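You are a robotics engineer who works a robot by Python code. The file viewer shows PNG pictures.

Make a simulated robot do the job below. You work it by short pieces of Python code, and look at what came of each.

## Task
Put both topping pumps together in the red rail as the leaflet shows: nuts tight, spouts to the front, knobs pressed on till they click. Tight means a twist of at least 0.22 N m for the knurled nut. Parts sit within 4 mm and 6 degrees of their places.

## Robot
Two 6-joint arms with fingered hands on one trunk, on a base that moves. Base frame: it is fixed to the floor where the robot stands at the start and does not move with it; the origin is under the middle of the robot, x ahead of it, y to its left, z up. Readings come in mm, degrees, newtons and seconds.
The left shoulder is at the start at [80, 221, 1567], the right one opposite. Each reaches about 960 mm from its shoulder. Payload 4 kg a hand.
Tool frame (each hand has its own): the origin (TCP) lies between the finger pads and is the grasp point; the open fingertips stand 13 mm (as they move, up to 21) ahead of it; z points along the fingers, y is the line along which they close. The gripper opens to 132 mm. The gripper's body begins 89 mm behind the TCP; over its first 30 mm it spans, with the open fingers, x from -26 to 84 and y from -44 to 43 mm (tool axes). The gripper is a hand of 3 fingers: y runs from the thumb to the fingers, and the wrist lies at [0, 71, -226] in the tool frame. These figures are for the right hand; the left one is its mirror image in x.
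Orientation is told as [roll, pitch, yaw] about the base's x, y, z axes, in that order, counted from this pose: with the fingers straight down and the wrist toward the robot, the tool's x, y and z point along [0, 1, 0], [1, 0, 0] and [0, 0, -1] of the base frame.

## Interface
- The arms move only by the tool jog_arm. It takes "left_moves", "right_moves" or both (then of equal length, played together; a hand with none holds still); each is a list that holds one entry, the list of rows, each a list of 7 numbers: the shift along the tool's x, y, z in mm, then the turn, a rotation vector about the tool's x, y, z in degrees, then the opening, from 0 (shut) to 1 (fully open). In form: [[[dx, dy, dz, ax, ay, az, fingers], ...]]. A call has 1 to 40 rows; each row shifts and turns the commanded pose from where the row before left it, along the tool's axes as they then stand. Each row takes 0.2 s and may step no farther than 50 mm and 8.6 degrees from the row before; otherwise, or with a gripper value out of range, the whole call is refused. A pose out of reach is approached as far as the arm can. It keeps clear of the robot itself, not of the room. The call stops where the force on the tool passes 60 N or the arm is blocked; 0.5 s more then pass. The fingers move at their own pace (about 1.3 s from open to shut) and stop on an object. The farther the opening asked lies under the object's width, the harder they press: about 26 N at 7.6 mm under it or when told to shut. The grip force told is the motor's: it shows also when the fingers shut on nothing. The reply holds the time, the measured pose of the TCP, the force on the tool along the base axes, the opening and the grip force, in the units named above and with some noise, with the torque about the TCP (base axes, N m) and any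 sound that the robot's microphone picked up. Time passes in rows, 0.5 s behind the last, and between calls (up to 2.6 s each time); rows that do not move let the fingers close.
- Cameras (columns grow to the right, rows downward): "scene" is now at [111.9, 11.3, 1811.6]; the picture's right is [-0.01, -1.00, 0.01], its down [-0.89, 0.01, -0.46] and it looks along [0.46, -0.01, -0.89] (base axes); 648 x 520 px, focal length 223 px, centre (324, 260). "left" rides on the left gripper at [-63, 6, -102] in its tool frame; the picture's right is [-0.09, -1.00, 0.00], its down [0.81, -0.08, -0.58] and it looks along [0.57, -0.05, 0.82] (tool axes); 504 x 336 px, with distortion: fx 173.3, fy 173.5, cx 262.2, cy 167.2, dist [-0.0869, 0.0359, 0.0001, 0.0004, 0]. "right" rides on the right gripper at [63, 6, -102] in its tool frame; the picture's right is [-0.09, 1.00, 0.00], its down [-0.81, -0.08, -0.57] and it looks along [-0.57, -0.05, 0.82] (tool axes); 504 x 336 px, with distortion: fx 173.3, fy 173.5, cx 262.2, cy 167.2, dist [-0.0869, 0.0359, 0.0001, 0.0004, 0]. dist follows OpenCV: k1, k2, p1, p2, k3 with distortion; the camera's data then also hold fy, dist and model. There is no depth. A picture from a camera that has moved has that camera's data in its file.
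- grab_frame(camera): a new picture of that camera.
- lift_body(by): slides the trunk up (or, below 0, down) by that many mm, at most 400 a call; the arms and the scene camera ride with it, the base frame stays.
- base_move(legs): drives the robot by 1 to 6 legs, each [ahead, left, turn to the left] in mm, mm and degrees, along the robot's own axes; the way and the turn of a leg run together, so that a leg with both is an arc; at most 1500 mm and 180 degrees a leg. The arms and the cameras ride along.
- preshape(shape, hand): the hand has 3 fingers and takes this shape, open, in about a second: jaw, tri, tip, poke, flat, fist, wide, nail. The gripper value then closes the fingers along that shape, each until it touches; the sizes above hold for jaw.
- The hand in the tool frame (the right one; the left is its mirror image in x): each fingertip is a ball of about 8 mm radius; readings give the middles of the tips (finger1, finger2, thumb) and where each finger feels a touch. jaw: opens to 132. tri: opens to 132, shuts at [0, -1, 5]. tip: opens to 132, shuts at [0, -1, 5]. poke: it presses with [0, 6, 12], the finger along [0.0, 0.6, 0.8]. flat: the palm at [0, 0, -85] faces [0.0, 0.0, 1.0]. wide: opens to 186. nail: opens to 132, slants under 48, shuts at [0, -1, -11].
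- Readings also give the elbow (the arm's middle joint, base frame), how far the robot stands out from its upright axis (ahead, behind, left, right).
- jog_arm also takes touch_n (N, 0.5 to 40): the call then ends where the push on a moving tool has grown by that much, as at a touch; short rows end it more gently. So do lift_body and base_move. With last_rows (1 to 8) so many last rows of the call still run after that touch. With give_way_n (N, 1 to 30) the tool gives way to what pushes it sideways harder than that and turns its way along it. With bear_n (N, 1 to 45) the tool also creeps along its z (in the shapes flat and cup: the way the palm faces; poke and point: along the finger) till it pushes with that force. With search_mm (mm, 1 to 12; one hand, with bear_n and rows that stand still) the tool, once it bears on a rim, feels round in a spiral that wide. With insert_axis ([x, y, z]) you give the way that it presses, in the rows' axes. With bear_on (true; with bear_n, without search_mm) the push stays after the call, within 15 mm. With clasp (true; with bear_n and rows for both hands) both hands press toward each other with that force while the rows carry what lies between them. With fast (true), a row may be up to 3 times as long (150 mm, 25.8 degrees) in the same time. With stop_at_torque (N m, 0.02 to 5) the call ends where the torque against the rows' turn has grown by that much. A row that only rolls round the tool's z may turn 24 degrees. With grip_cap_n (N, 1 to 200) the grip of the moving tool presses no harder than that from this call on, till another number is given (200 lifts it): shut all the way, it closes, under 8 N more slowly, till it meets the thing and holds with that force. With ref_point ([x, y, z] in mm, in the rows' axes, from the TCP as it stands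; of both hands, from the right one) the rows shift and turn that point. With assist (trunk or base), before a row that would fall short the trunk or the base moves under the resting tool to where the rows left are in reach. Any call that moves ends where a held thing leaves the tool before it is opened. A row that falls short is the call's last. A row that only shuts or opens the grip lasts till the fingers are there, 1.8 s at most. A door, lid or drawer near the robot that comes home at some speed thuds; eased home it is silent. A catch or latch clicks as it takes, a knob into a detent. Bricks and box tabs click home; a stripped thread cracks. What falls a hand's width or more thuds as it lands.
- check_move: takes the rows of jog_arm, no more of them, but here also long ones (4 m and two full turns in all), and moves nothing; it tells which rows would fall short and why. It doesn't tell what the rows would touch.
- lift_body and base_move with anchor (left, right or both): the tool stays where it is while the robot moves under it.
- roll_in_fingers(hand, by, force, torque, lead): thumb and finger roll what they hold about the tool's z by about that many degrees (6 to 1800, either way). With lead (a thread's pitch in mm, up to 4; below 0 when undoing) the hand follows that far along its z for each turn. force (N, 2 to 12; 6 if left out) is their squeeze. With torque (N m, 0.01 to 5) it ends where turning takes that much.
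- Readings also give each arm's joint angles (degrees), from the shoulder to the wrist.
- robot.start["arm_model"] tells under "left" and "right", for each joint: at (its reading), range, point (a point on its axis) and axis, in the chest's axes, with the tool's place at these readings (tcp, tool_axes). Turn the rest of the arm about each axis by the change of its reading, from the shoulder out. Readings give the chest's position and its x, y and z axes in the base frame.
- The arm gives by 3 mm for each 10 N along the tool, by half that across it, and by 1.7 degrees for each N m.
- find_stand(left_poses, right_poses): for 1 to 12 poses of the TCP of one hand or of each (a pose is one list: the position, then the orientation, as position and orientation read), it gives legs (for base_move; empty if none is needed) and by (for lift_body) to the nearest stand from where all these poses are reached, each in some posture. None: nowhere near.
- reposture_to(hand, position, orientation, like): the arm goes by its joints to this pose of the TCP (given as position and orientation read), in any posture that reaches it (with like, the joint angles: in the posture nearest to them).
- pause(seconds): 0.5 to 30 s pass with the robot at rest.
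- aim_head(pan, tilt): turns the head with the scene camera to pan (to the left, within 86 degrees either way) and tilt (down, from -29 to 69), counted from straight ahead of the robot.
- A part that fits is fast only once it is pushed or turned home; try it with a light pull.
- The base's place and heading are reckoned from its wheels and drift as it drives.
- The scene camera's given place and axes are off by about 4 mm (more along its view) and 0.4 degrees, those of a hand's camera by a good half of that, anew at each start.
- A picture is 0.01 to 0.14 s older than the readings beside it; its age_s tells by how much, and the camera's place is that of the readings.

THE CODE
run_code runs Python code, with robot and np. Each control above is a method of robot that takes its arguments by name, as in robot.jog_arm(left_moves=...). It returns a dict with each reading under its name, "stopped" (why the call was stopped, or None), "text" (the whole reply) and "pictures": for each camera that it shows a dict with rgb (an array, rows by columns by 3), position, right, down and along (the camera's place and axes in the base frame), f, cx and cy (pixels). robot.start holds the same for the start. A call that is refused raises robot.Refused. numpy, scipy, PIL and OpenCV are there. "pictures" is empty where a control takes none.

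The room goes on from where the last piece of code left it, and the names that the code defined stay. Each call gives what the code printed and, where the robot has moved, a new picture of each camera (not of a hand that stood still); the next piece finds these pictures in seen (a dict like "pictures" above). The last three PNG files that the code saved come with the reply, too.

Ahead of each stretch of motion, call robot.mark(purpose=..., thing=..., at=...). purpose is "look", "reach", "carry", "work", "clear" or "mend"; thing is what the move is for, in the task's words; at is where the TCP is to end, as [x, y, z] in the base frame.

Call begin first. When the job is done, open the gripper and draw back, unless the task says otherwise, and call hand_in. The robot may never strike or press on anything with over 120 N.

Request:
begin()

```text
The code runs in /workdir/runs/start0.
t: 0.0
left_position: [443.6, 594.6, 978.8]
left_orientation: [-0.2, 0.0, 0.0]
left_force: [0.0, 0.2, -0.2]
left_torque: [0.01, 0.01, 0.01]
left_grip_width: 132.2
left_gripper_force: 0.1
left_shape: jaw
left_fingertips: [[-11.8, 73.9, 5.1], [12.3, 74.6, 3.8], [-0.1, -75.2, 3.6]]
left_joint angles: [40.9, 29.6, 0.0, 58.8, -28.1, -117.1, -47.3]
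left_elbow: [239.8, 363.3, 1260.2]
right_position: [524.1, -542.3, 980.5]
right_orientation: [-0.1, 0.1, 0.1]
right_force: [-0.7, -0.3, 0.7]
right_torque: [-0.01, 0.02, 0.01]
right_grip_width: 132.0
right_gripper_force: 0.1
right_shape: jaw
right_fingertips: [[12.1, 73.5, 5.0], [-12.1, 73.9, 5.4], [-0.9, -75.2, 4.0]]
right_joint angles: [33.3, 40.4, 0.0, 39.0, -22.0, -112.6, -35.8]
right_elbow: [307.6, -369.0, 1303.7]
trunk travel left (down, up): [-819.0, 21.0]
robot x, y, heading: [1.0, -0.3, -0.3]
stands out: [661.0, 290.0, 652.0, 597.0]
chest position: [15.3, 9.7, 1569.7]
chest axes: [[1.0, -0.0001, -0.0096], [0.0, 1.0, -0.0068], [0.0096, 0.0068, 0.9999]]
head pan, tilt: [-0.8, 62.2]
at 0 s; pictures: scene, right, left
```

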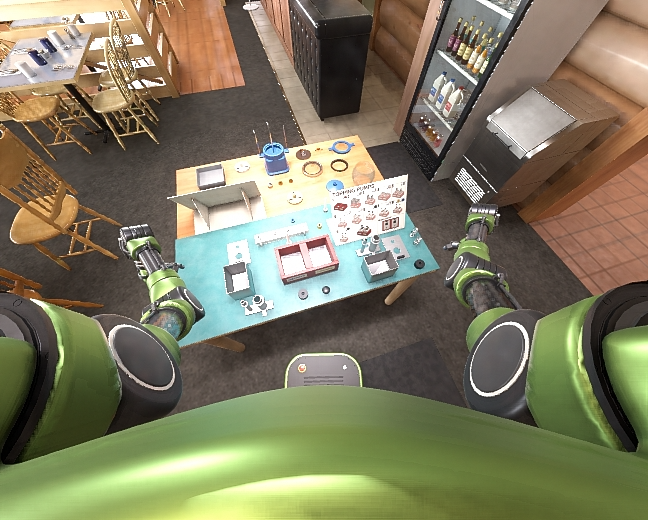

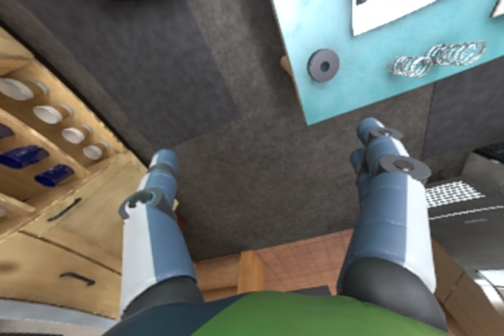

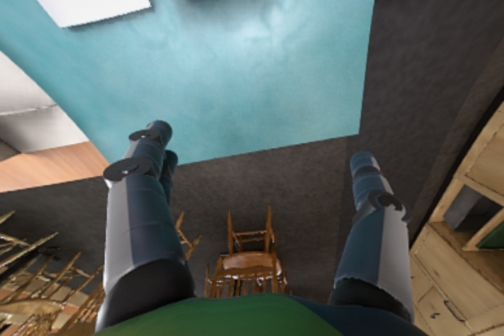

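```python
from PIL import Image
import cv2
print(robot.start.keys())
S=robot.start['pictures']['scene']
print({k:v for k,v in S.items() if k!='rgb'})
im=Image.fromarray(S['rgb'])
im.crop((200,160,450,340)).resize((1500,1080),Image.LANCZOS).save('a.png')
im.crop((320,165,420,255)).resize((1200,1080),Image.BICUBIC).save('b.png')
print(robot.start['arm_model'])
```

```text
dict_keys(['stopped', 'text', 't', 'left_position', 'left_orientation', 'left_force', 'left_torque', 'left_grip_width', 'left_gripper_force', 'left_shape', 'left_fingertips', 'left_joint angles', 'left_elbow', 'right_position', 'right_orientation', 'right_force', 'right_torque', 'right_grip_width', 'right_gripper_force', 'right_shape', 'right_fingertips', 'right_joint angles', 'right_elbow', 'trunk travel left (down, up)', 'robot x, y, heading', 'stands out', 'chest position', 'chest axes', 'head pan, tilt', 'pictures', 'arm_model'])
{'position': array([ 111.9,   11.3, 1811.6]), 'right': array([-0.0146, -0.9999,  0.0069]), 'down': array([-0.8893,  0.0098, -0.4573]), 'along': array([ 0.4572, -0.0128, -0.8893]), 'f': 222.6, 'cx': 324.0, 'cy': 260.0, 'age_s': 0.119}
{'left': {'at': [40.89, 29.57, 0.0, 58.79, -28.1, -117.1, -47.3], 'range': [[-107.0, 107.0], [-66.0, 124.0], [0.0, 0.0], [2.0, 147.0], [-164.0, 164.0], [-115.0, 115.0], [-172.0, 172.0]], 'point': [[64.0, 209.5, 102.9], [65.0, 210.2, -0.7], [107.9, 247.2, -97.9], [232.8, 355.1, -305.6], [315.1, 426.2, -345.4], [490.9, 578.5, -349.3], [446.9, 579.1, -403.7]], 'axis': [[-0.0096, -0.0068, 0.9999], [0.6546, -0.756, 0.0011], [0.0, 0.0, 0.0], [0.6546, -0.756, 0.0011], [-0.7559, -0.6545, 0.0169], [0.5718, -0.6725, -0.47], [0.6283, -0.0095, 0.7779]], 'slides': [False, False, False, False, False, False, False], 'tcp': [424.4, 581.2, -576.2], 'tool_axes':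 [[0.0, 0.9999, 0.0122], [0.9998, -0.0003, 0.0188], [0.0188, 0.0122, -0.9997]]}, 'right': {'at': [33.26, 40.44, 0.0, 38.97, -21.98, -112.56, -35.79], 'range': [[-107.0, 107.0], [-66.0, 124.0], [0.0, 0.0], [2.0, 147.0], [-164.0, 164.0], [-115.0, 115.0], [-172.0, 172.0]], 'point': [[64.1, -232.1, 99.9], [65.1, -231.4, -3.7], [126.9, -270.9, -89.0], [295.1, -378.9, -263.3], [379.8, -433.7, -320.3], [571.4, -558.8, -362.0], [527.3, -558.1, -416.4]], 'axis': [[0.0096, 0.0068, -0.9999], [-0.5484, -0.8362, -0.0109], [0.0, 0.0, 0.0], [-0.5484, -0.8362, -0.0109], [0.8237, -0.5378, -0.1795], [-0.4545, -0.8156, 0.358], [-0.6291, 0.0094, -0.7773]], 'slides': [False, False, False, False, False, False, False], 'tcp': [504.7, -556.0, -588.8], 'tool_axes': [[-0.0001, 0.9999, 0.0122], [0.9998, -0.0001, 0.0178], [0.0178, 0.0122, -0.9998]]}}
at 0 s; pictures: a.png, b.png
```

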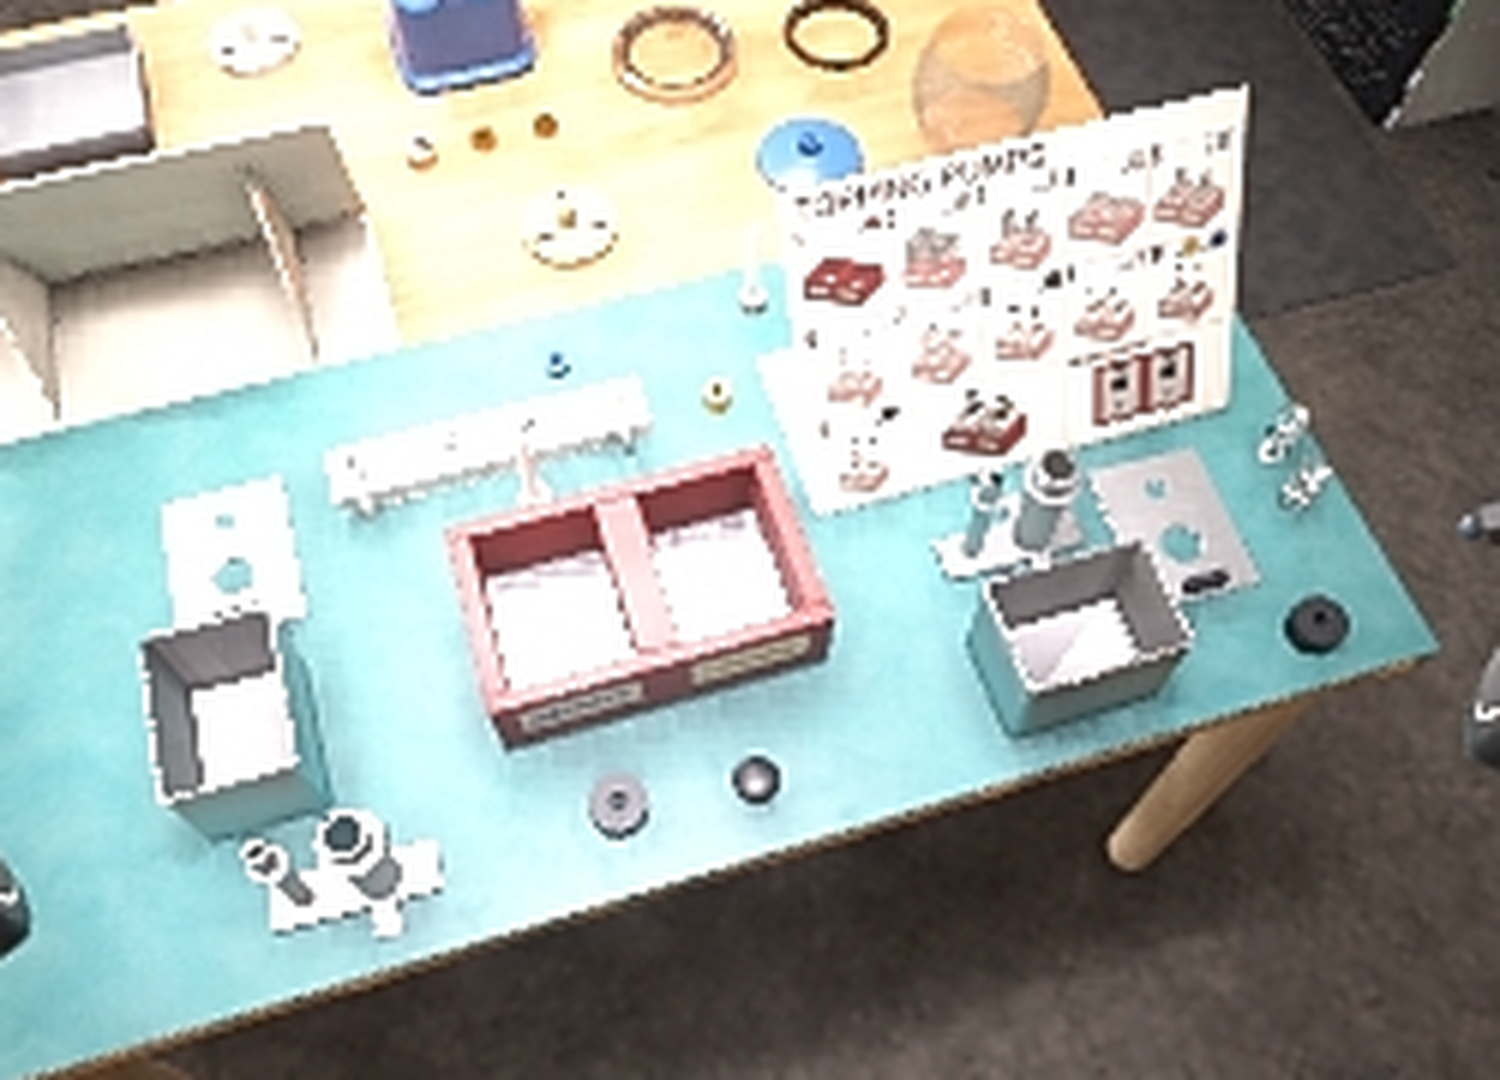

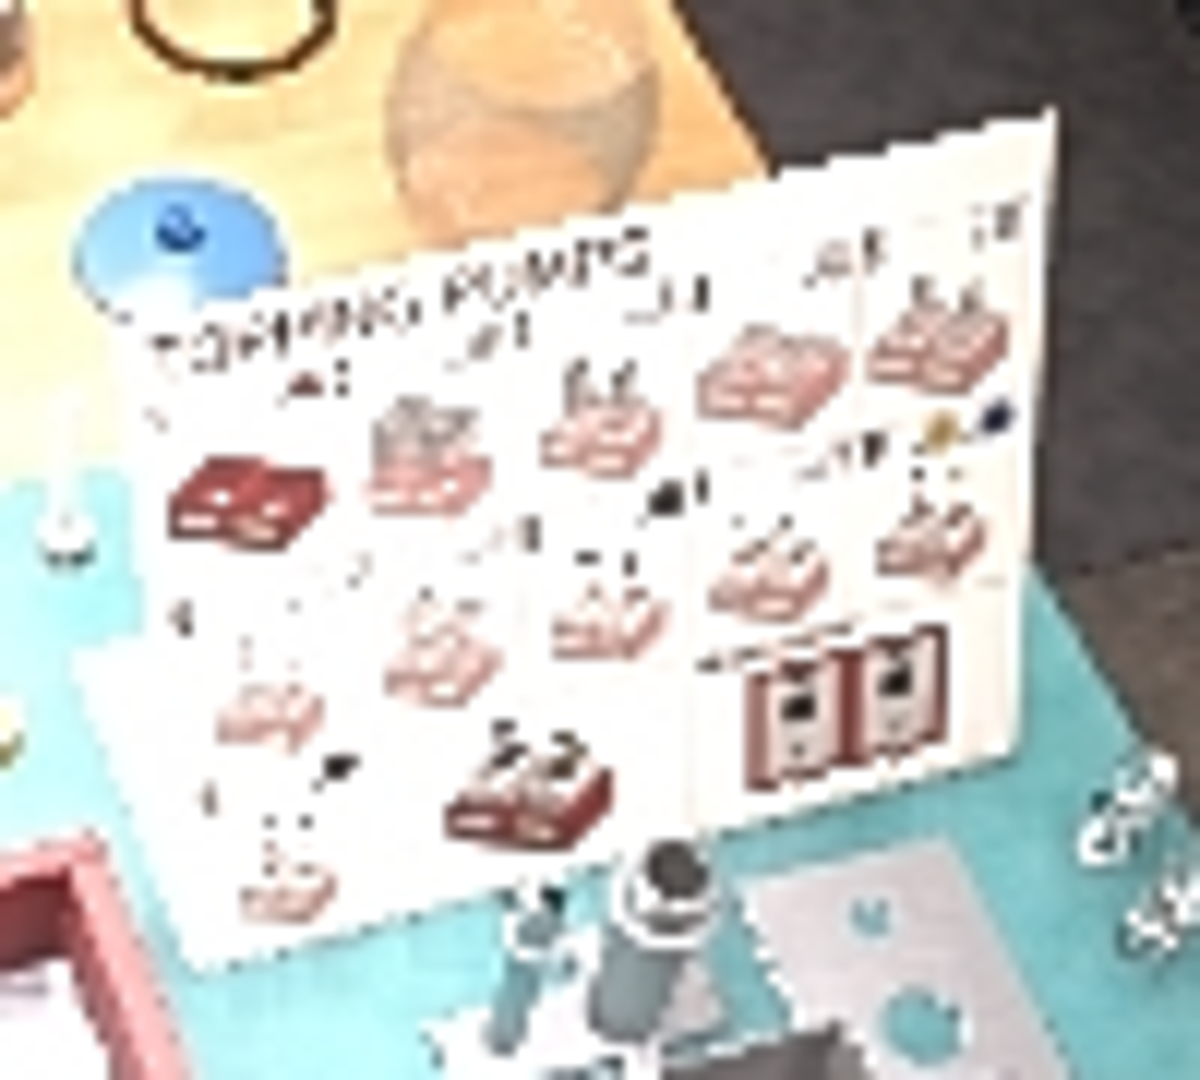

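```python
import json
from scipy.spatial.transform import Rotation as Rot
np.set_printoptions(precision=1,suppress=True,linewidth=160)
P0=robot.start['pictures']
print({k:v for k,v in P0['right'].items() if k!='rgb'})
print({k:v for k,v in P0['left'].items() if k!='rgb'})
def Kd(p):
    K=np.array([[p['f'],0,p['cx']],[0,p.get('fy',p['f']),p['cy']],[0,0,1.]])
    d=np.array(p.get('dist',[0,0,0,0,0]),float)
    return K,d
def camR(p): return np.array([p['right'],p['down'],p['along']],float)
def ray(p,uv):
    K,d=Kd(p)
    x=cv2.undistortPointsIter(np.array([[uv]],float),K,d,None,None,(3,100,1e-9))[0,0]
    v=camR(p).T@np.array([x[0],x[1],1]); return v/np.linalg.norm(v)
def onz(p,uv,z):
    v=ray(p,uv); o=np.array(p['position'],float); return o+v*(z-o[2])/v[2]
def proj(p,X):
    X=np.atleast_2d(np.array(X,float)); K,d=Kd(p)
    c=(X-np.array(p['position']))@camR(p).T
    uv=cv2.projectPoints(c,np.zeros(3),np.zeros(3),K,d)[0][:,0]
    return uv
def tri(obs):
    A=np.zeros((3,3));b=np.zeros(3)
    for p,uv in obs:
        v=ray(p,uv);M=np.eye(3)-np.outer(v,v);A+=M;b+=M@np.array(p['position'])
    X=np.linalg.solve(A,b)
    return X,[float(np.linalg.norm(np.cross(X-p['position'],ray(p,uv)))) for p,uv in obs]
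from PIL import ImageDraw
def zoom(p,box,name,s=None,grid=True,pts=None,gamma=1.0,step=None):
    x0,y0,x1,y1=box
    rgb=p['rgb'] if isinstance(p,dict) else p
    if s is None: s=max(1,int(min(1400/(x1-x0),1100/(y1-y0))))
    a=rgb[y0:y1,x0:x1].astype(np.float32)
    a=cv2.resize(a,None,fx=s,fy=s,interpolation=cv2.INTER_CUBIC)
    a=(np.clip(a/255,0,1)**gamma*255).astype(np.uint8)
    im=Image.fromarray(a);d=ImageDraw.Draw(im)
    if grid:
        st=step or (10 if (x1-x0)<=200 else 20)
        for x in range((x0//st+1)*st,x1,st):
            X=(x-x0+.5)*s; d.line([X,0,X,10],fill=(255,0,0)); d.text((X+2,10),str(x),fill=(255,0,0))
            for y in range((y0//st+1)*st,y1,st):
                Y=(y-y0+.5)*s; d.line([X-2,Y,X+2,Y],fill=(255,0,0));d.line([X,Y-2,X,Y+2],fill=(255,0,0))
        for y in range((y0//st+1)*st,y1,st):
            Y=(y-y0+.5)*s; d.line([0,Y,10,Y],fill=(255,0,0)); d.text((12,Y-5),str(y),fill=(255,0,0))
    if pts is not None:
        for u,v in pts:
            X=(u-x0+.5)*s;Y=(v-y0+.5)*s; d.ellipse([X-1.5,Y-1.5,X+1.5,Y+1.5],fill=(0,255,0))
    im.save(name)
print(tri([(P0['scene'],(439.3,268.2)),(P0['right'],(306,124))]))
print(tri([(P0['scene'],(419.2,263.5)),(P0['right'],(323.5,65.5))]))
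zoom(P0['scene'],(160,120,460,360),'a.png',gamma=1.5)
zoom(P0['right'],(250,0,504,170),'b.png')
```

```text
{'position': array([ 529.9, -478.9, 1083. ]), 'right': array([ 1. , -0.1, -0. ]), 'down': array([-0.1, -0.8,  0.6]), 'along': array([-0.1, -0.6, -0.8]), 'f': 173.3, 'cx': 262.2, 'cy': 167.2, 'fy': 173.5, 'dist': array([-0.1,  0. ,  0. ,  0. ,  0. ]), 'model': 'radial', 'age_s': 0.111}
{'position': array([ 449.6,  532. , 1082.7]), 'right': array([-1. , -0.1,  0. ]), 'down': array([-0.1,  0.8,  0.6]), 'along': array([-0.1,  0.6, -0.8]), 'f': 173.3, 'cx': 262.2, 'cy': 167.2, 'fy': 173.5, 'dist': array([-0.1,  0. ,  0. ,  0. ,  0. ]), 'model': 'radial', 'age_s': 0.127}
(array([ 608.2, -619.7,  737.4]), [0.2558776404706167, 0.25587764047074296])
(array([ 630.7, -511. ,  751.5]), [0.30904866589317515, 0.30904866589298885])
at 0 s; pictures: a.png, b.png
```

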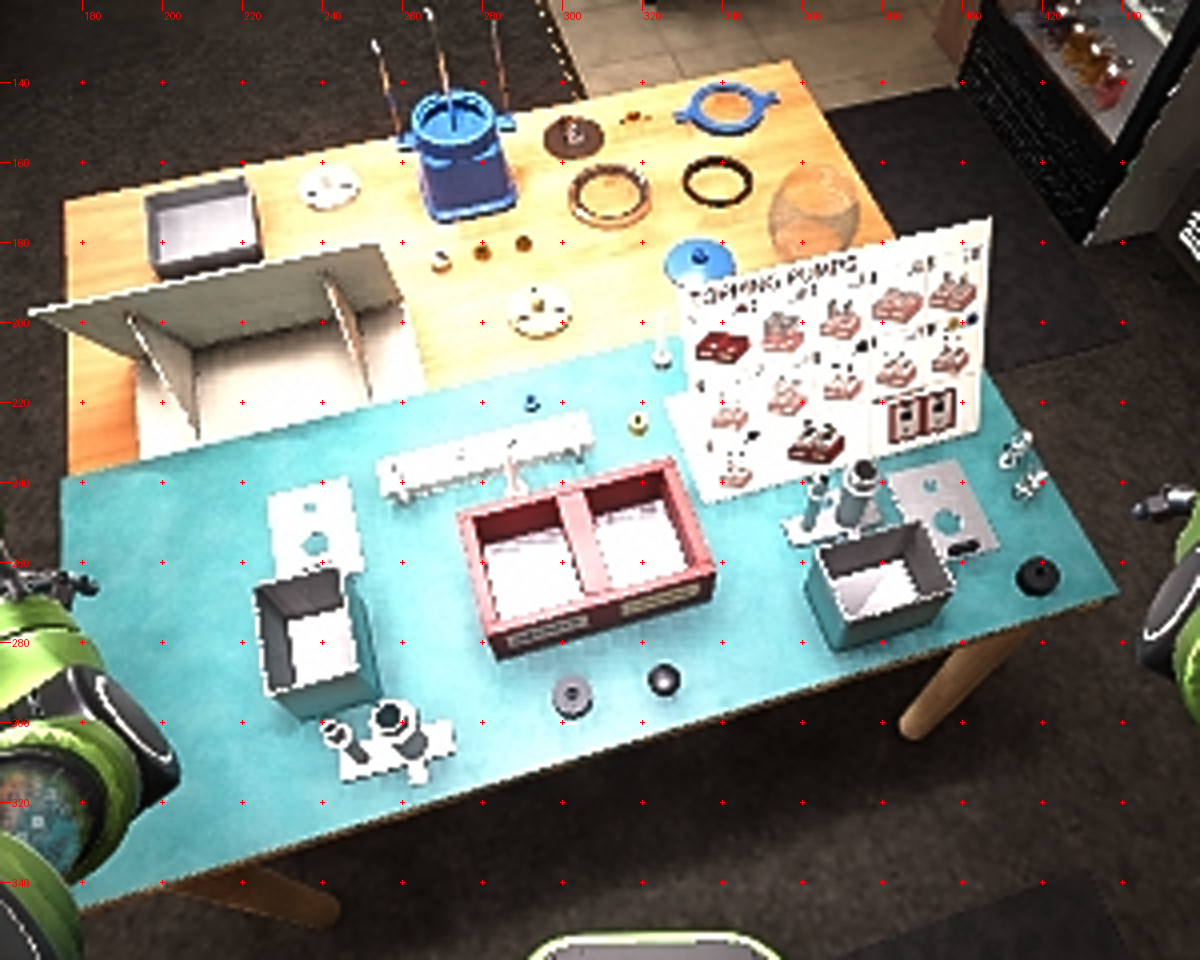

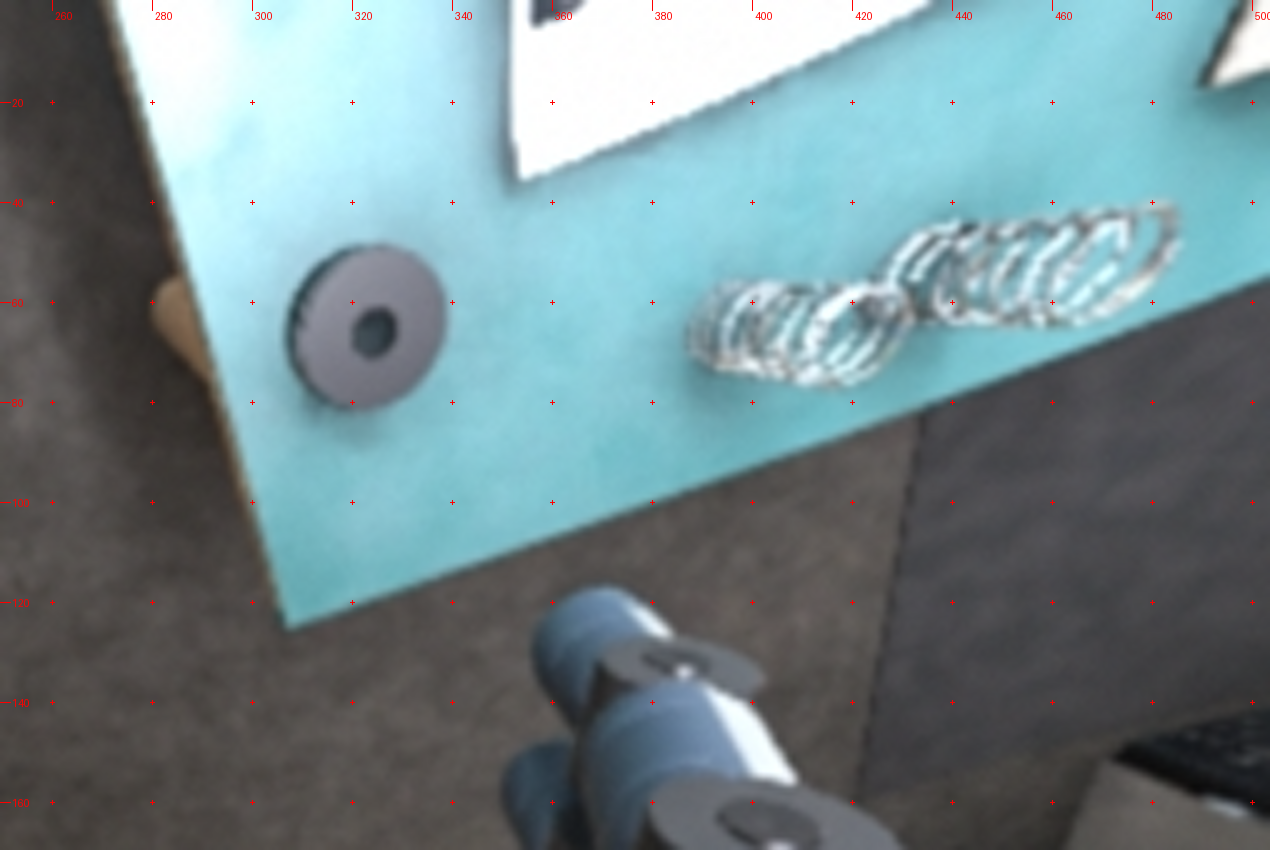

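```python
np.set_printoptions(precision=2,suppress=True,linewidth=160)
S=P0['scene']
for n,uv,z in [('tab FR',(439,268),737),('tab FL~',(180,347),737),('tab BL',(174.5,239),737),('tab back',(329,204),737),
 ('rail FL bot',(283.5,284),737),('rail FR bot',(338,269),737),('rail FL top',(282,277.5),790),('rail FR top',(338.5,261.5),790),('rail BL top',(274,247.5),790),('rail BR top',(328,234.5),790),
 ('jarL',(240,285),737),('jarR',(378,271),737),('bodyL',(261,306),737),('bodyR',(372,249),737),('lidL',(238,252),737),('lidR',(395,247),737),
 ('nutA',(302.5,293.5),747),('knobA',(325.5,289.5),750),('nutB',(419,263.5),750),('spring1',(413,233),737),('spring2',(415,243),737),('blue',(292,220),745),('yellow',(319,225),745),('piston1',(324.5,209),737),('piston2',(288.5,242),737),
 ('leaf BL',(335,245),737),('leaf BR',(404,227),737),('rack L',(257,241),760),('rack R',(306,227),760)]:
    print(n,onz(S,uv,z))
print(robot.start['text'])
```

```text
tab FR [ 609.43 -618.83  737.  ]
tab FL~ [231.21 650.42 737.  ]
tab BL [807.72 842.16 737.  ]
tab back [1056.7   -41.07  737.  ]
rail FL bot [528.06 205.88 737.  ]
rail FR bot [609.7  -77.87 737.  ]
rail FL top [541.95 206.05 790.  ]
rail FR top [627.61 -77.89 790.  ]
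rail BL top [714.61 260.74 790.  ]
rail BR top [794.13 -27.63 790.  ]
jarL [525.25 427.83 737.  ]
jarR [ 595.6  -289.61  737.  ]
bodyL [414.48 308.05 737.  ]
bodyR [ 730.42 -272.99  737.  ]
lidL [719.2 469.3 737. ]
lidR [ 741.98 -403.73  737.  ]
nutA [472.52 105.96 747.  ]
knobA [491.06  -9.08 750.  ]
nutB [ 631.07 -510.71  750.  ]
spring1 [ 835.   -523.71  737.  ]
spring2 [ 767.03 -521.63  737.  ]
blue [929.03 181.8  745.  ]
yellow [891.22  21.89 745.  ]
piston1 [1017.2   -12.38  737.  ]
piston2 [781.07 194.98 737.  ]
leaf BL [758.56 -67.43 737.  ]
leaf BR [ 877.86 -478.89  737.  ]
rack L [775.05 365.79 760.  ]
rack R [866.92  96.5  760.  ]
t: 0.0
left_position: [443.6, 594.6, 978.8]
left_orientation: [-0.2, 0.0, 0.0]
left_force: [0.0, 0.2, -0.2]
left_torque: [0.01, 0.01, 0.01]
left_grip_width: 132.2
left_gripper_force: 0.1
left_shape: jaw
left_fingertips: [[-11.8, 73.9, 5.1], [12.3, 74.6, 3.8], [-0.1, -75.2, 3.6]]
left_joint angles: [40.9, 29.6, 0.0, 58.8, -28.1, -117.1, -47.3]
left_elbow: [239.8, 363.3, 1260.2]
right_position: [524.1, -542.3, 980.5]
right_orientation: [-0.1, 0.1, 0.1]
right_force: [-0.7, -0.3, 0.7]
right_torque: [-0.01, 0.02, 0.01]
right_grip_width: 132.0
right_gripper_force: 0.1
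right_shape: jaw
right_fingertips: [[12.1, 73.5, 5.0], [-12.1, 73.9, 5.4], [-0.9, -75.2, 4.0]]
right_joint angles: [33.3, 40.4, 0.0, 39.0, -22.0, -112.6, -35.8]
right_elbow: [307.6, -369.0, 1303.7]
trunk travel left (down, up): [-819.0, 21.0]
robot x, y, heading: [1.0, -0.3, -0.3]
stands out: [661.0, 290.0, 652.0, 597.0]
chest position: [15.3, 9.7, 1569.7]
chest axes: [[1.0, -0.0001, -0.0096], [0.0, 1.0, -0.0068], [0.0096, 0.0068, 0.9999]]
head pan, tilt: [-0.8, 62.2]
at 0 s; pictures: none, as the robot has not moved
```

```python
from scipy.optimize import least_squares
AM=robot.start['arm_model']
R0=np.array([[0,1,0],[1,0,0],[0,0,-1.]]).T
def rpy2R(o): return Rot.from_euler('xyz',o,degrees=True).as_matrix()@R0
def R2rpy(R): return Rot.from_matrix(R@R0.T).as_euler('xyz',degrees=True)
def rodr(a,t):
    x,y,z=a;c=np.cos(t);s=np.sin(t);C=1-c
    return np.array([[c+x*x*C,x*y*C-z*s,x*z*C+y*s],[y*x*C+z*s,c+y*y*C,y*z*C-x*s],[z*x*C-y*s,z*y*C+x*s,c+z*z*C]])
MD={}
for h in AM:
    m=AM[h];ax=np.array(m['axis'],float);n=np.linalg.norm(ax,axis=1);n[n==0]=1
    U,_,Vt=np.linalg.svd(np.array(m['tool_axes']).T)
    MD[h]=dict(at=np.array(m['at']),ax=ax/n[:,None],pt=np.array(m['point']),tcp=np.array(m['tcp']),R=U@Vt,rng=np.array(m['range']))
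IDX=[0,1,3,4,5,6]
def fk(h,q,full=False):
    m=MD[h];R=np.eye(3);t=np.zeros(3);axs=[];pts=[]
    for i in IDX:
        axs.append(R@m['ax'][i]);pts.append(R@m['pt'][i]+t)
        Ri=rodr(m['ax'][i],np.radians(q[i]-m['at'][i]));ti=m['pt'][i]-Ri@m['pt'][i]
        t=R@ti+t;R=R@Ri
    p=R@m['tcp']+t;Rt=R@m['R']
    if full: return p,Rt,np.array(axs),np.array(pts)
    return p,Rt
def ik(h,p,R,q0,it=40):
    q=np.array(q0,float).copy()
    for k in range(it):
        pc,Rc,axs,pts=fk(h,q,True)
        e=np.r_[(p-pc),200*Rot.from_matrix(R@Rc.T).as_rotvec()]
        if np.linalg.norm(e)<0.05: break
        J=np.vstack([np.cross(axs,pc-pts).T,200*axs.T])
        dq=J.T@np.linalg.solve(J@J.T+25*np.eye(6),e)
        mx=np.abs(dq).max()
        if mx>0.3: dq*=0.3/mx
        q[IDX]+=np.degrees(dq)
    return q,np.linalg.norm(e)
def margin(h,q):
    r=MD[h]['rng'][IDX];return np.min(np.minimum(q[IDX]-r[:,0],r[:,1]-q[IDX]))
# chest-frame scan of yaw range, fingers down
def scan(h,p,pitch=0):
    out=[]
    for sgn in (1,-1):
        q=MD[h]['at'].copy()
        for yaw in range(0,sgn*200,sgn*20):
            q,e=ik(h,np.array(p,float),rpy2R([0,pitch,yaw]),q)
            if yaw==0 and sgn==-1: continue
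            out.append((yaw,round(e),q.round().astype(int).tolist()))
    return sorted(out)
for r in scan('right',[480,-80,-560]): print(r)
print()
for r in scan('right',[330,-340,-600]): print(r)
```

```text
(-180, 0, [-24, -1, 0, 104, -16, -67, 205])
(-160, 0, [-20, -2, 0, 105, 0, -64, 180])
(-140, 0, [-16, -1, 0, 104, 16, -67, 155])
(-120, 0, [-13, 1, 0, 102, 29, -76, 133])
(-100, 0, [-11, 4, 0, 98, 37, -87, 115])
(-80, 0, [-11, 8, 0, 94, 40, -99, 98])
(-60, 0, [-11, 12, 0, 89, 40, -111, 83])
(-40, 0, [-13, 15, 0, 84, 36, -121, 66])
(-20, 0, [-15, 18, 0, 80, 28, -130, 47])
(0, 0, [-17, 19, 0, 78, 15, -135, 25])
(20, 0, [-20, 20, 0, 77, 0, -137, 0])
(40, 0, [-23, 19, 0, 78, -16, -135, -25])
(60, 0, [-25, 18, 0, 80, -29, -129, -47])
(80, 0, [-27, 15, 0, 84, -37, -121, -66])
(100, 0, [-29, 12, 0, 89, -41, -110, -83])
(120, 0, [-29, 8, 0, 94, -41, -99, -98])
(140, 0, [-29, 4, 0, 98, -37, -87, -115])
(160, 0, [-27, 1, 0, 102, -29, -76, -133])
(180, 0, [-24, -1, 0, 104, -16, -67, -155])

(-180, 0, [30, -25, 0, 119, 21, -60, 145])
(-160, 0, [35, -22, 0, 117, 33, -72, 121])
(-140, 0, [37, -19, 0, 114, 38, -86, 104])
(-120, 0, [37, -15, 0, 111, 40, -100, 89])
(-100, 0, [36, -11, 0, 108, 38, -112, 74])
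(-80, 0, [33, -8, 0, 105, 33, -122, 58])
(-60, 0, [30, -6, 0, 103, 24, -131, 40])
(-40, 0, [26, -5, 0, 102, 12, -136, 19])
(-20, 0, [22, -4, 0, 101, -3, -137, -4])
(0, 0, [19, -5, 0, 102, -17, -135, -26])
(20, 0, [15, -7, 0, 103, -29, -128, -46])
(40, 0, [12, -9, 0, 106, -36, -119, -64])
(60, 0, [10, -12, 0, 109, -40, -108, -79])
(80, 0, [9, -16, 0, 112, -41, -96, -93])
(100, 0, [9, -20, 0, 115, -38, -82, -109])
(120, 0, [12, -23, 0, 117, -31, -68, -128])
(140, 0, [18, -25, 0, 119, -17, -57, -153])
(160, 0, [24, -26, 0, 119, 3, -54, -185])
(180, 0, [30, -25, 0, 119, 21, -60, -215])
at 0 s; pictures: none, as the robot has not moved
```

```python
items={'jarL':('left',625,260,840),'bodyL':('left',485,177,840),'lidL':('left',823,244,745),'rackL':('left',850,100,790),'nutA':('left',483,-34,750),'pist2':('left',804,-37,800),'blue':('left',942,-91,745),'railL':('left',668,-35,850),'railLhi':('left',668,-35,1020),
'jarR':('right',488,-448,840),'bodyR':('right',621,-470,840),'lidR':('right',595,-599,745),'nutB':('right',458,-670,750),'spr1':('right',650,-741,780),'pist1':('right',971,-303,800),'yellow':('right',860,-234,745),'knobA':('right',468,-149,750),'railR':('right',668,-175,850),'railRhi':('right',668,-175,1020)}
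QS={'right':np.array([-20,5,0,95,-35,-85,-115.]),'left':np.array([-20,5,0,95,-35,-85,-115.])}
def yawrange(h,p):
    sg=1 if h=='right' else -1
    ok=[];q=QS[h].copy()
    q,e=ik(h,np.array([480,-sg*150,-500.]),rpy2R([0,0,sg*140]),q)
    for ys in (range(140,240,10),range(130,20,-10)):
        qq=q.copy()
        for y in ys:
            qn,e=ik(h,np.array(p,float),rpy2R([0,0,sg*y]),qq)
            if e<1:
                qq=qn
                if margin(h,qn)>0: ok.append(y)
    return (min(ok),max(ok)) if ok else None
for (u0,v0,cz) in [(150,-150,1270),(150,-150,1350),(180,-150,1330)]:
    print(u0,v0,cz,{n:yawrange(h,[u-u0-15,v-v0-10,z-cz]) for n,(h,u,v,z) in items.items()})
```

```text
150 -150 1270 {'jarL': (80, 140), 'bodyL': (90, 150), 'lidL': (50, 150), 'rackL': (40, 170), 'nutA': (120, 190), 'pist2': (80, 180), 'blue': None, 'railL': (120, 180), 'railLhi': None, 'jarR': (100, 150), 'bodyR': (90, 150), 'lidR': (50, 140), 'nutB': (40, 120), 'spr1': (30, 130), 'pist1': (160, 160), 'yellow': (100, 180), 'knobA': (140, 210), 'railR': (130, 190), 'railRhi': (180, 190)}
150 -150 1350 {'jarL': (60, 140), 'bodyL': (70, 150), 'lidL': (80, 150), 'rackL': (80, 170), 'nutA': (100, 190), 'pist2': (50, 180), 'blue': None, 'railL': (100, 180), 'railLhi': (140, 180), 'jarR': (80, 150), 'bodyR': (80, 150), 'lidR': (30, 140), 'nutB': (30, 120), 'spr1': (30, 130), 'pist1': None, 'yellow': (130, 180), 'knobA': (120, 210), 'railR': (110, 190), 'railRhi': (150, 190)}
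180 -150 1330 {'jarL': (70, 140), 'bodyL': (80, 140), 'lidL': (50, 150), 'rackL': (40, 170), 'nutA': (110, 200), 'pist2': (80, 180), 'blue': None, 'railL': (110, 180), 'railLhi': (150, 180), 'jarR': (80, 150), 'bodyR': (80, 150), 'lidR': (40, 130), 'nutB': (30, 110), 'spr1': (30, 120), 'pist1': (160, 180), 'yellow': (100, 180), 'knobA': (130, 220), 'railR': (120, 190), 'railRhi': (160, 190)}
at 0 s; pictures: none, as the robot has not moved
```

```python
TH=16.6
TT=Rot.from_euler('z',TH,degrees=True).as_matrix()
def b2t(p): return TT.T@np.array(p,float)
def t2b(p): return TT@np.array(p,float)
def tp(p):
    q=dict(p)
    for k in ('position','right','down','along'): q[k]=b2t(p[k])
    return q
last=robot.start
def upd(r):
    global last
    last=r;return r
def pose(h,r=None):
    r=r or last
    return b2t(r[h+'_position']),TT.T@rpy2R(r[h+'_orientation'])
def st(r=None,hs=('left','right')):
    r=r or last
    for h in hs:
        p,R=pose(h,r)
        print(h,'p',p.round(1),'rpy',R2rpy(R).round(1),'F',b2t(r[h+'_force']).round(1),'T',b2t(r[h+'_torque']).round(2),'w',r[h+'_grip_width'],'gf',r[h+'_gripper_force'],'q',np.round(r[h+'_joint angles']).astype(int).tolist())
    print('t',r['t'],'stopped',r['stopped'],'chest',b2t(r['chest position']).round(1))
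    known=('t:','left_','right_','trunk travel','robot x','stands out','chest ','head pan')
    for l in r['text'].split('\n'):
        if not l.startswith(known) or 'touch' in l: print('  >',l)
def ori(yaw,tilt=0,tdir=0):
    # fingers down with given yaw, then fingertips tilted by 'tilt' toward heading tdir
    ax=np.array([np.sin(np.radians(tdir)),-np.cos(np.radians(tdir)),0])
    return Rot.from_rotvec(ax*np.radians(tilt)).as_matrix()@rpy2R([0,0,yaw])
def chestT(r=None):
    r=r or last
    return b2t(r['chest position']),TT.T@np.array(r['chest axes']).T
def ikT(h,p,R,q0=None,dch=(0,0,0)):
    c,C=chestT()
    if q0 is None: q0=last[h+'_joint angles']
    return ik(h,C.T@(np.array(p,float)-c-np.array(dch)),C.T@R,q0)
def densify(p0,R0_,g0,wps,blend=40):
    # wps: list of (p,R,g); R or g may be None (= spread over the way)
    P=[np.array(p0,float)]+[np.array(w[0],float) for w in wps]
    Rs=[R0_]+[w[1] for w in wps];G=[g0]+[w[2] for w in wps]
    L=np.r_[0,np.cumsum([max(np.linalg.norm(P[i+1]-P[i]),1e-3) for i in range(len(P)-1)])]
    if Rs[-1] is None: Rs[-1]=[r for r in Rs if r is not None][-1]
    if G[-1] is None: G[-1]=[g for g in G if g is not None][-1]
    def fill(A,f):
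        ks=[i for i,a in enumerate(A) if a is not None]
        for a,b in zip(ks[:-1],ks[1:]):
            for i in range(a+1,b): A[i]=f(A[a],A[b],(L[i]-L[a])/(L[b]-L[a]))
    sl=lambda A,B,t:A@Rot.from_rotvec(Rot.from_matrix(A.T@B).as_rotvec()*t).as_matrix()
    fill(Rs,sl);fill(G,lambda a,b,t:a+(b-a)*t)
    out=[];n=len(P)-1
    bl=[0]+[min(blend if np.isscalar(blend) else blend[i-1],(L[i]-L[i-1])*(0.5 if i>1 else 0.8),(L[i+1]-L[i])*(0.5 if i<n-1 else 0.8)) for i in range(1,n)]+[0]
    def lin(s):
        return np.array([np.interp(s,L,[p[k] for p in P]) for k in range(3)])
    for i in range(n):
        for t in np.linspace(0,1,120,endpoint=(i==n-1)):
            s=L[i]+t*(L[i+1]-L[i]);p=lin(s)
            for j in (i,i+1):
                if bl[j]>0 and abs(s-L[j])<bl[j]:
                    u=(s-L[j]+bl[j])/(2*bl[j]);p=(1-u)**2*lin(L[j]-bl[j])+2*u*(1-u)*P[j]+u*u*lin(L[j]+bl[j])
            out.append((p,sl(Rs[i],Rs[i+1],t),G[i]+(G[i+1]-G[i])*t))
    return out
def cost(D,step,ang):
    c=[0]
    for a,b in zip(D[:-1],D[1:]):
        an=np.degrees(np.arccos(np.clip((np.trace(a[1].T@b[1])-1)/2,-1,1)))
        c.append(c[-1]+max(np.linalg.norm(b[0]-a[0])/step,an/ang,abs(b[2]-a[2])/0.2,1e-6))
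    return np.array(c)
def sample(D,c,n,ease=True):
    w=np.ones(n)
    if ease and n>=4: w[0]=0.6;w[-1]=0.4;w[-2]=0.75
    s=np.cumsum(w)/w.sum()*c[-1];out=[]
    for x in s:
        i=min(max(np.searchsorted(c,x),1),len(c)-1);t=min(1,(x-c[i-1])/(c[i]-c[i-1]));a,b=D[i-1],D[i]
        out.append((a[0]+(b[0]-a[0])*t,a[1]@Rot.from_rotvec(Rot.from_matrix(a[1].T@b[1]).as_rotvec()*t).as_matrix(),a[2]+(b[2]-a[2])*t))
    return out
def torows(p,R,seq):
    rows=[]
    for pn,Rn,g in seq:
        rows.append([float(x) for x in np.r_[R.T@(pn-p),np.degrees(Rot.from_matrix(R.T@Rn).as_rotvec()),np.clip(g,0,1)]]);p,R=pn,Rn
    return rows
GR={'left':1.0,'right':1.0}
def plan(step=42,ang=7.8,blend=40,hold=0,**hw):
    Ds={h:densify(*pose(h),GR[h],w,blend) for h,w in hw.items()}
    cs={h:cost(D,step,ang) for h,D in Ds.items()}
    cm=max(c[-1] for c in cs.values());n=int(np.ceil(cm))
    if n>=3: n=int(np.ceil(cm+1.25))
    n=max(n,1)
    seqs={h:sample(Ds[h],cs[h],n) for h in hw}
    for h in seqs: seqs[h]+= [seqs[h][-1]]*hold
    return seqs
def simul(seqs,dch=(0,0,0),verbose=True):
    ok=True
    for h,seq in seqs.items():
        q=np.array(last[h+'_joint angles']);ms=[];es=[];Q=[]
        for p,R,g in seq:
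            q,e=ikT(h,p,R,q,dch);ms.append(margin(h,q));es.append(e);Q.append(q)
        i=int(np.argmin(ms))
        if verbose: print(h,'rows',len(seq),'min margin %.1f at %d'%(ms[i],i),Q[i].round().astype(int).tolist(),'max err %.1f'%max(es),'end',q.round().astype(int).tolist())
        ok&=(min(ms)>-0.5 and max(es)<2)
    return ok
def rowargs(seqs): return {h+'_moves':[torows(*pose(h),s)] for h,s in seqs.items()}
def chk(seqs):
    r=robot.check_move(**rowargs(seqs));print(r['text'] if isinstance(r,dict) else r);return r
def mark(purpose,thing,at): robot.mark(purpose=purpose,thing=thing,at=[float(x) for x in t2b(at).round(1)])
PICS={}
def run(seqs,name=None,**kw):
    A=rowargs(seqs);n=len(next(iter(seqs.values())))
    for i in range(0,n,40):
        r=upd(robot.jog_arm(**{k:[v[0][i:i+40]] for k,v in A.items()},**kw))
        if r['stopped']: break
    for h in seqs: GR[h]=float(seqs[h][-1][2])
    st(r,tuple(seqs));return r
def grab(cam,n=1):
    ps=[robot.grab_frame(camera=cam) for i in range(n)]
    ps=[(p['pictures'][cam] if 'pictures' in p else p) for p in ps]
    q=tp(ps[0]);q['rgb']=np.mean([p['rgb'].astype(float) for p in ps],0).round().astype(np.uint8)
    for k in ('position','right','down','along'): q[k]=np.mean([b2t(p[k]) for p in ps],0)
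    return q
S0=grab('scene',4)
print(S0['position'],S0['along'])
def onplane(p,uv,ax,val):
    v=ray(p,uv);o=p['position'];return o+v*(val-o[ax])/v[ax]
a=onz(S0,(404,227),737);b=onz(S0,(335,245),737);print(a,b)
print(onplane(S0,(407.3,174),1,a[1]),onplane(S0,(329,192),1,b[1]))
st()
zoom(S0,(320,165,420,255),'a.png',gamma=2,grid=False)
```

```text
[ 110.46  -21.14 1811.6 ] [ 0.43 -0.14 -0.89]
[ 704.46 -709.72  737.  ] [ 707.68 -281.33  737.  ]
[ 854.94 -709.72  999.01] [ 840.94 -281.33 1015.01]
left p [595.  443.1 978.8] rpy [ -0.2   0.  -16.6] F [ 0.1  0.2 -0.2] T [0.01 0.01 0.01] w 132.2 gf 0.1 q [41, 30, 0, 59, -28, -117, -47]
right p [ 347.3 -669.4  980.5] rpy [ -0.1   0.1 -16.5] F [-0.8 -0.1  0.7] T [-0.    0.02  0.01] w 132.0 gf 0.1 q [33, 40, 0, 39, -22, -113, -36]
t 0.0 stopped None chest [  17.4    4.9 1569.7]
at 0 s; pictures: a.png
```

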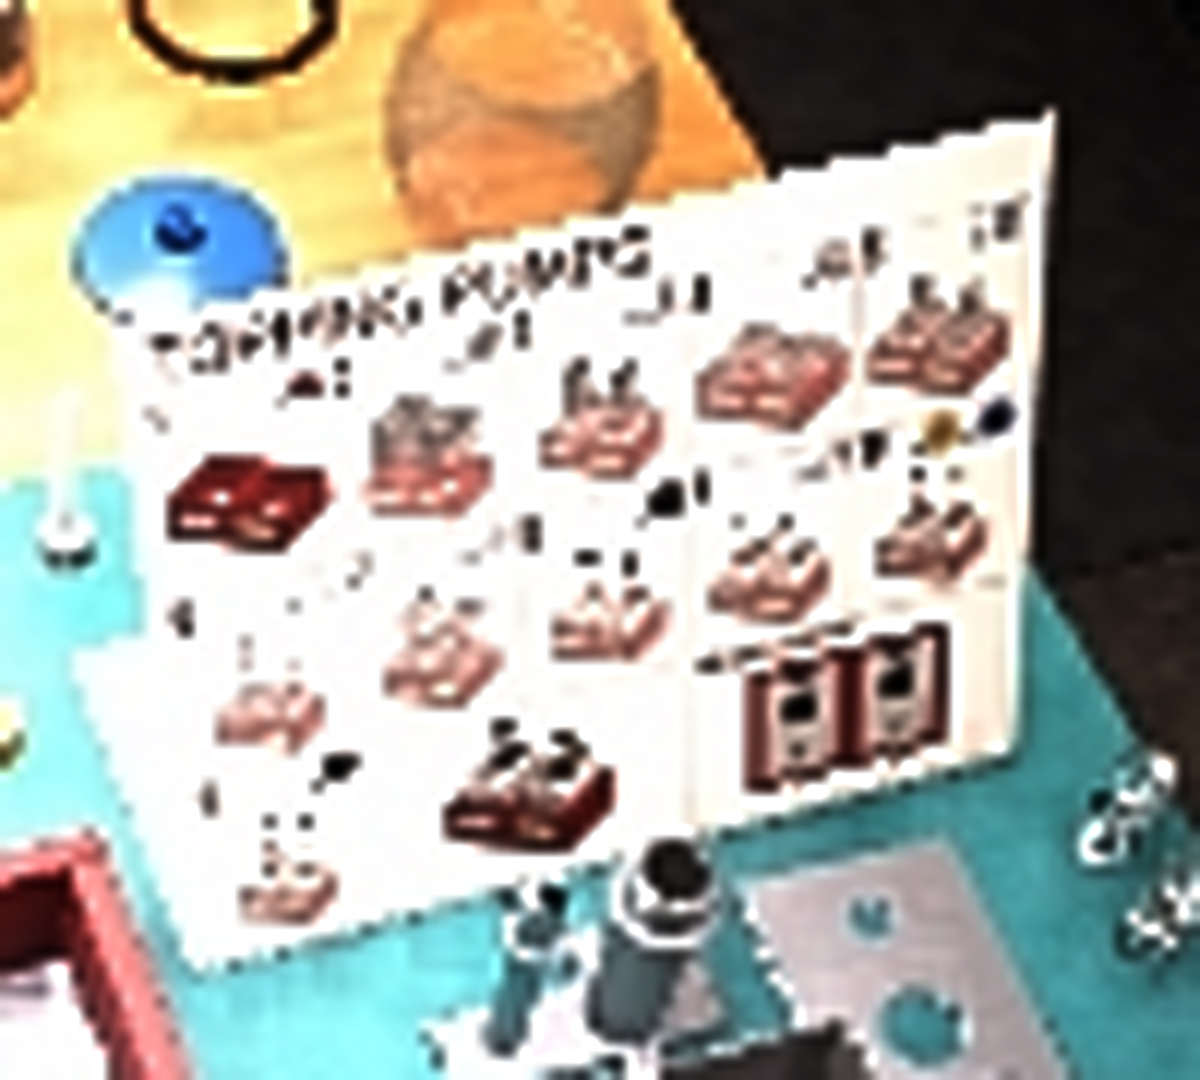

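```python
tgt=t2b([150,-140,0]);d=Rot.from_euler('z',-(TH+0.3)/2+0.3,degrees=True).as_matrix()@(tgt-np.array([1,-0.3,0]))
mark('reach','jars and the red rail',[674,-682,980])
r=upd(robot.base_move(legs=[[float(d[0]),float(d[1]),TH+0.3]]))
st();print(r['robot x, y, heading'],b2t(list(r['robot x, y, heading'][:2])+[0]))
S1=grab('scene',4)
zoom(S1,(160,130,500,350),'a.png',gamma=1.6)
```

```text
left p [591.7 457.5 980.7] rpy [-0.1  0.1  0.2] F [-0.7  0.3  0.2] T [ 0.02  0.03 -0.02] w 132.2 gf 0.1 q [42, 29, 0, 60, -28, -117, -49]
right p [ 673.7 -680.3  980.8] rpy [ 0.2  0.4 -0.1] F [-0.4 -0.7  0.1] T [-0.01  0.    0.02] w 132.0 gf 0.1 q [33, 37, 0, 47, -23, -116, -37]
t 2.6 stopped None chest [ 175.9 -136.4 1567.7]
[182.6, -86.7, 16.6] [ 150.22 -135.25    0.  ]
at 3 s; pictures: scene, right, left, a.png
```

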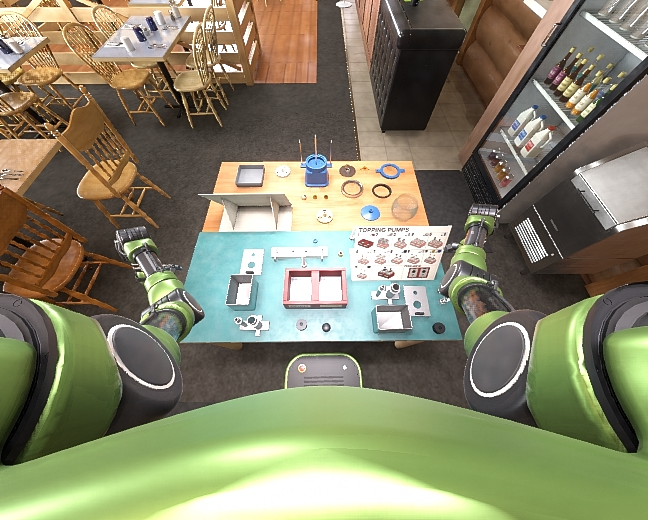

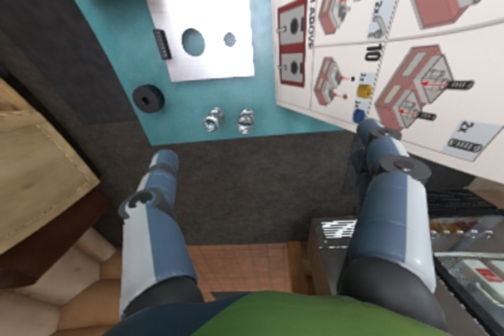

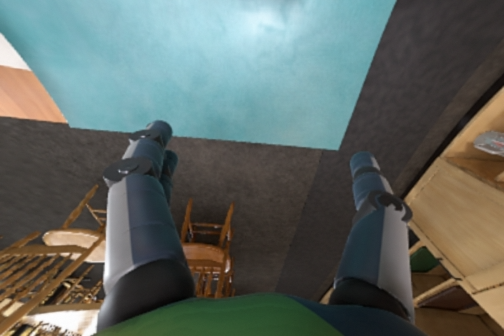

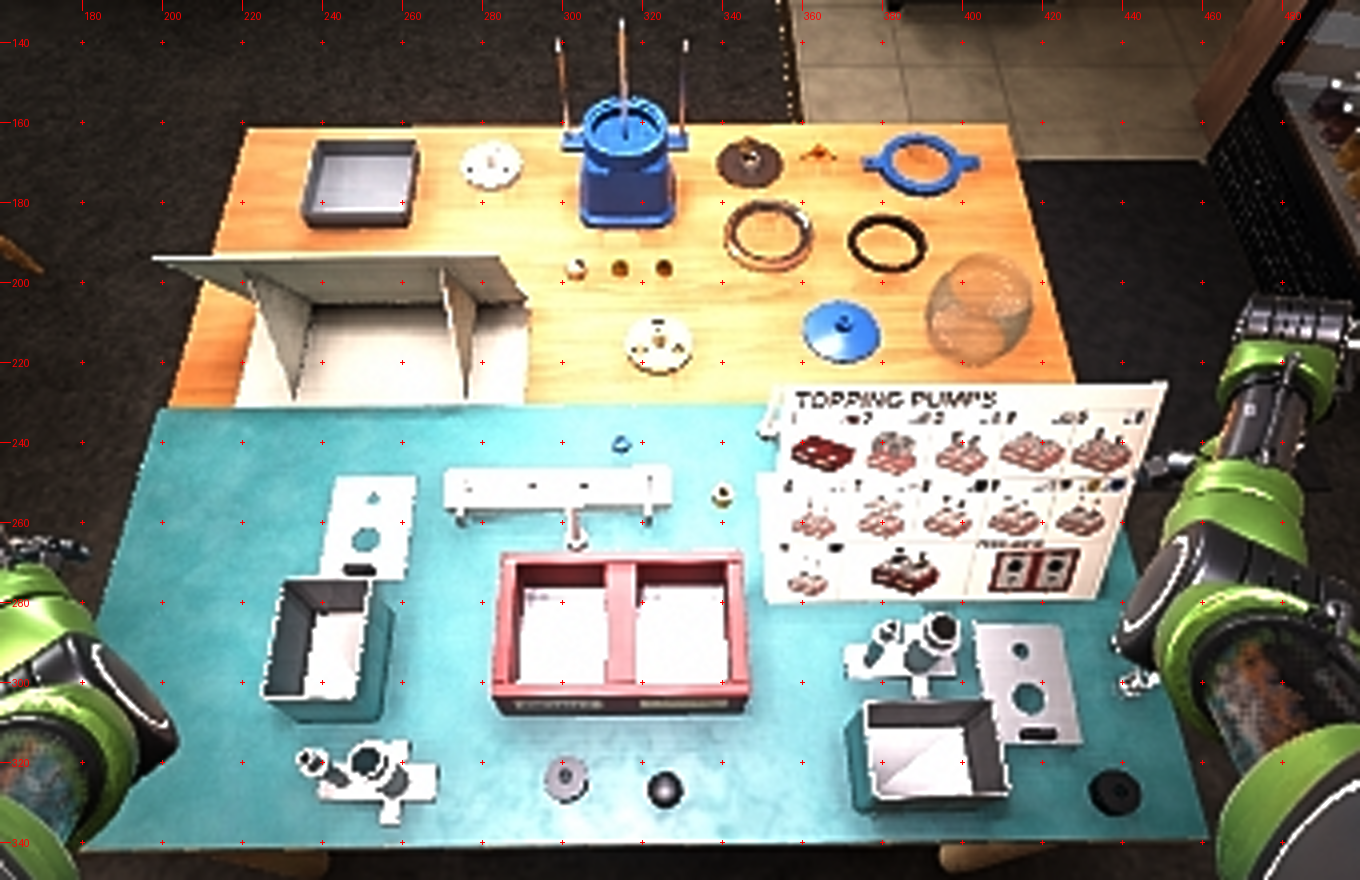

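```python
R1=grab('right',4)
a=onz(S1,(433.5,279.5),737);b=onz(S1,(350.5,279.7),737);print(a,b)
c=onplane(S1,(451.3,224.8),1,a[1]);d=onplane(S1,(353.5,225.3),1,b[1]);print(c,d)
print(tri([(S0,(407.3,174)),(S1,(451.3,224.8))]))
print(tri([(S1,(433.5,279.5)),(R1,(275.5,105))]))
print(tri([(S1,(461.3,338.7)),(R1,(151,144))]))
def rectify(p,O,ex,ey,W,H,s,gamma=1.0):
    xs,ys=np.meshgrid(np.arange(int(W*s))/s,np.arange(int(H*s))/s)
    X=np.array(O)+xs[...,None]*np.array(ex)+ys[...,None]*np.array(ey)
    c=(X-p['position'])@camR(p).T;K,d=Kd(p)
    x=c[...,0]/c[...,2];y=c[...,1]/c[...,2];r2=x*x+y*y
    k=1+d[0]*r2+d[1]*r2*r2
    u=K[0,0]*(x*k+2*d[2]*x*y+d[3]*(r2+2*x*x))+K[0,2];v=K[1,1]*(y*k+d[2]*(r2+2*y*y)+2*d[3]*x*y)+K[1,2]
    u[c[...,2]<=1]=-10
    a=cv2.remap(p['rgb'],u.astype(np.float32),v.astype(np.float32),cv2.INTER_CUBIC)
    return ((a/255.)**gamma*255).astype(np.uint8)
def leaf(p,s=3,gamma=1.0):
    ey=np.array([706-848,0,737-1007.]);ey/=np.linalg.norm(ey)
    return rectify(p,np.array([848,-270,1007.])-10*ey,[0,-1,0],ey,455,325,s,gamma)
Image.fromarray(leaf(R1)).save('a.png')
Image.fromarray(leaf(S1,gamma=2)).save('b.png')
```

```text
[ 697.8  -709.83  737.  ] [ 701.6  -280.18  737.  ]
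[ 853.08 -709.83  999.52] [ 874.95 -280.18  972.07]
(array([ 850.27, -706.22, 1003.84]), [0.6111449443494343, 0.6111449443490617])
(array([ 694.18, -706.31,  745.05]), [0.8701130099013525, 0.8701130099012326])
(array([ 405.63, -767.18,  738.88]), [0.72048727388683, 0.7204872738865289])
at 3 s; pictures: a.png, b.png
```

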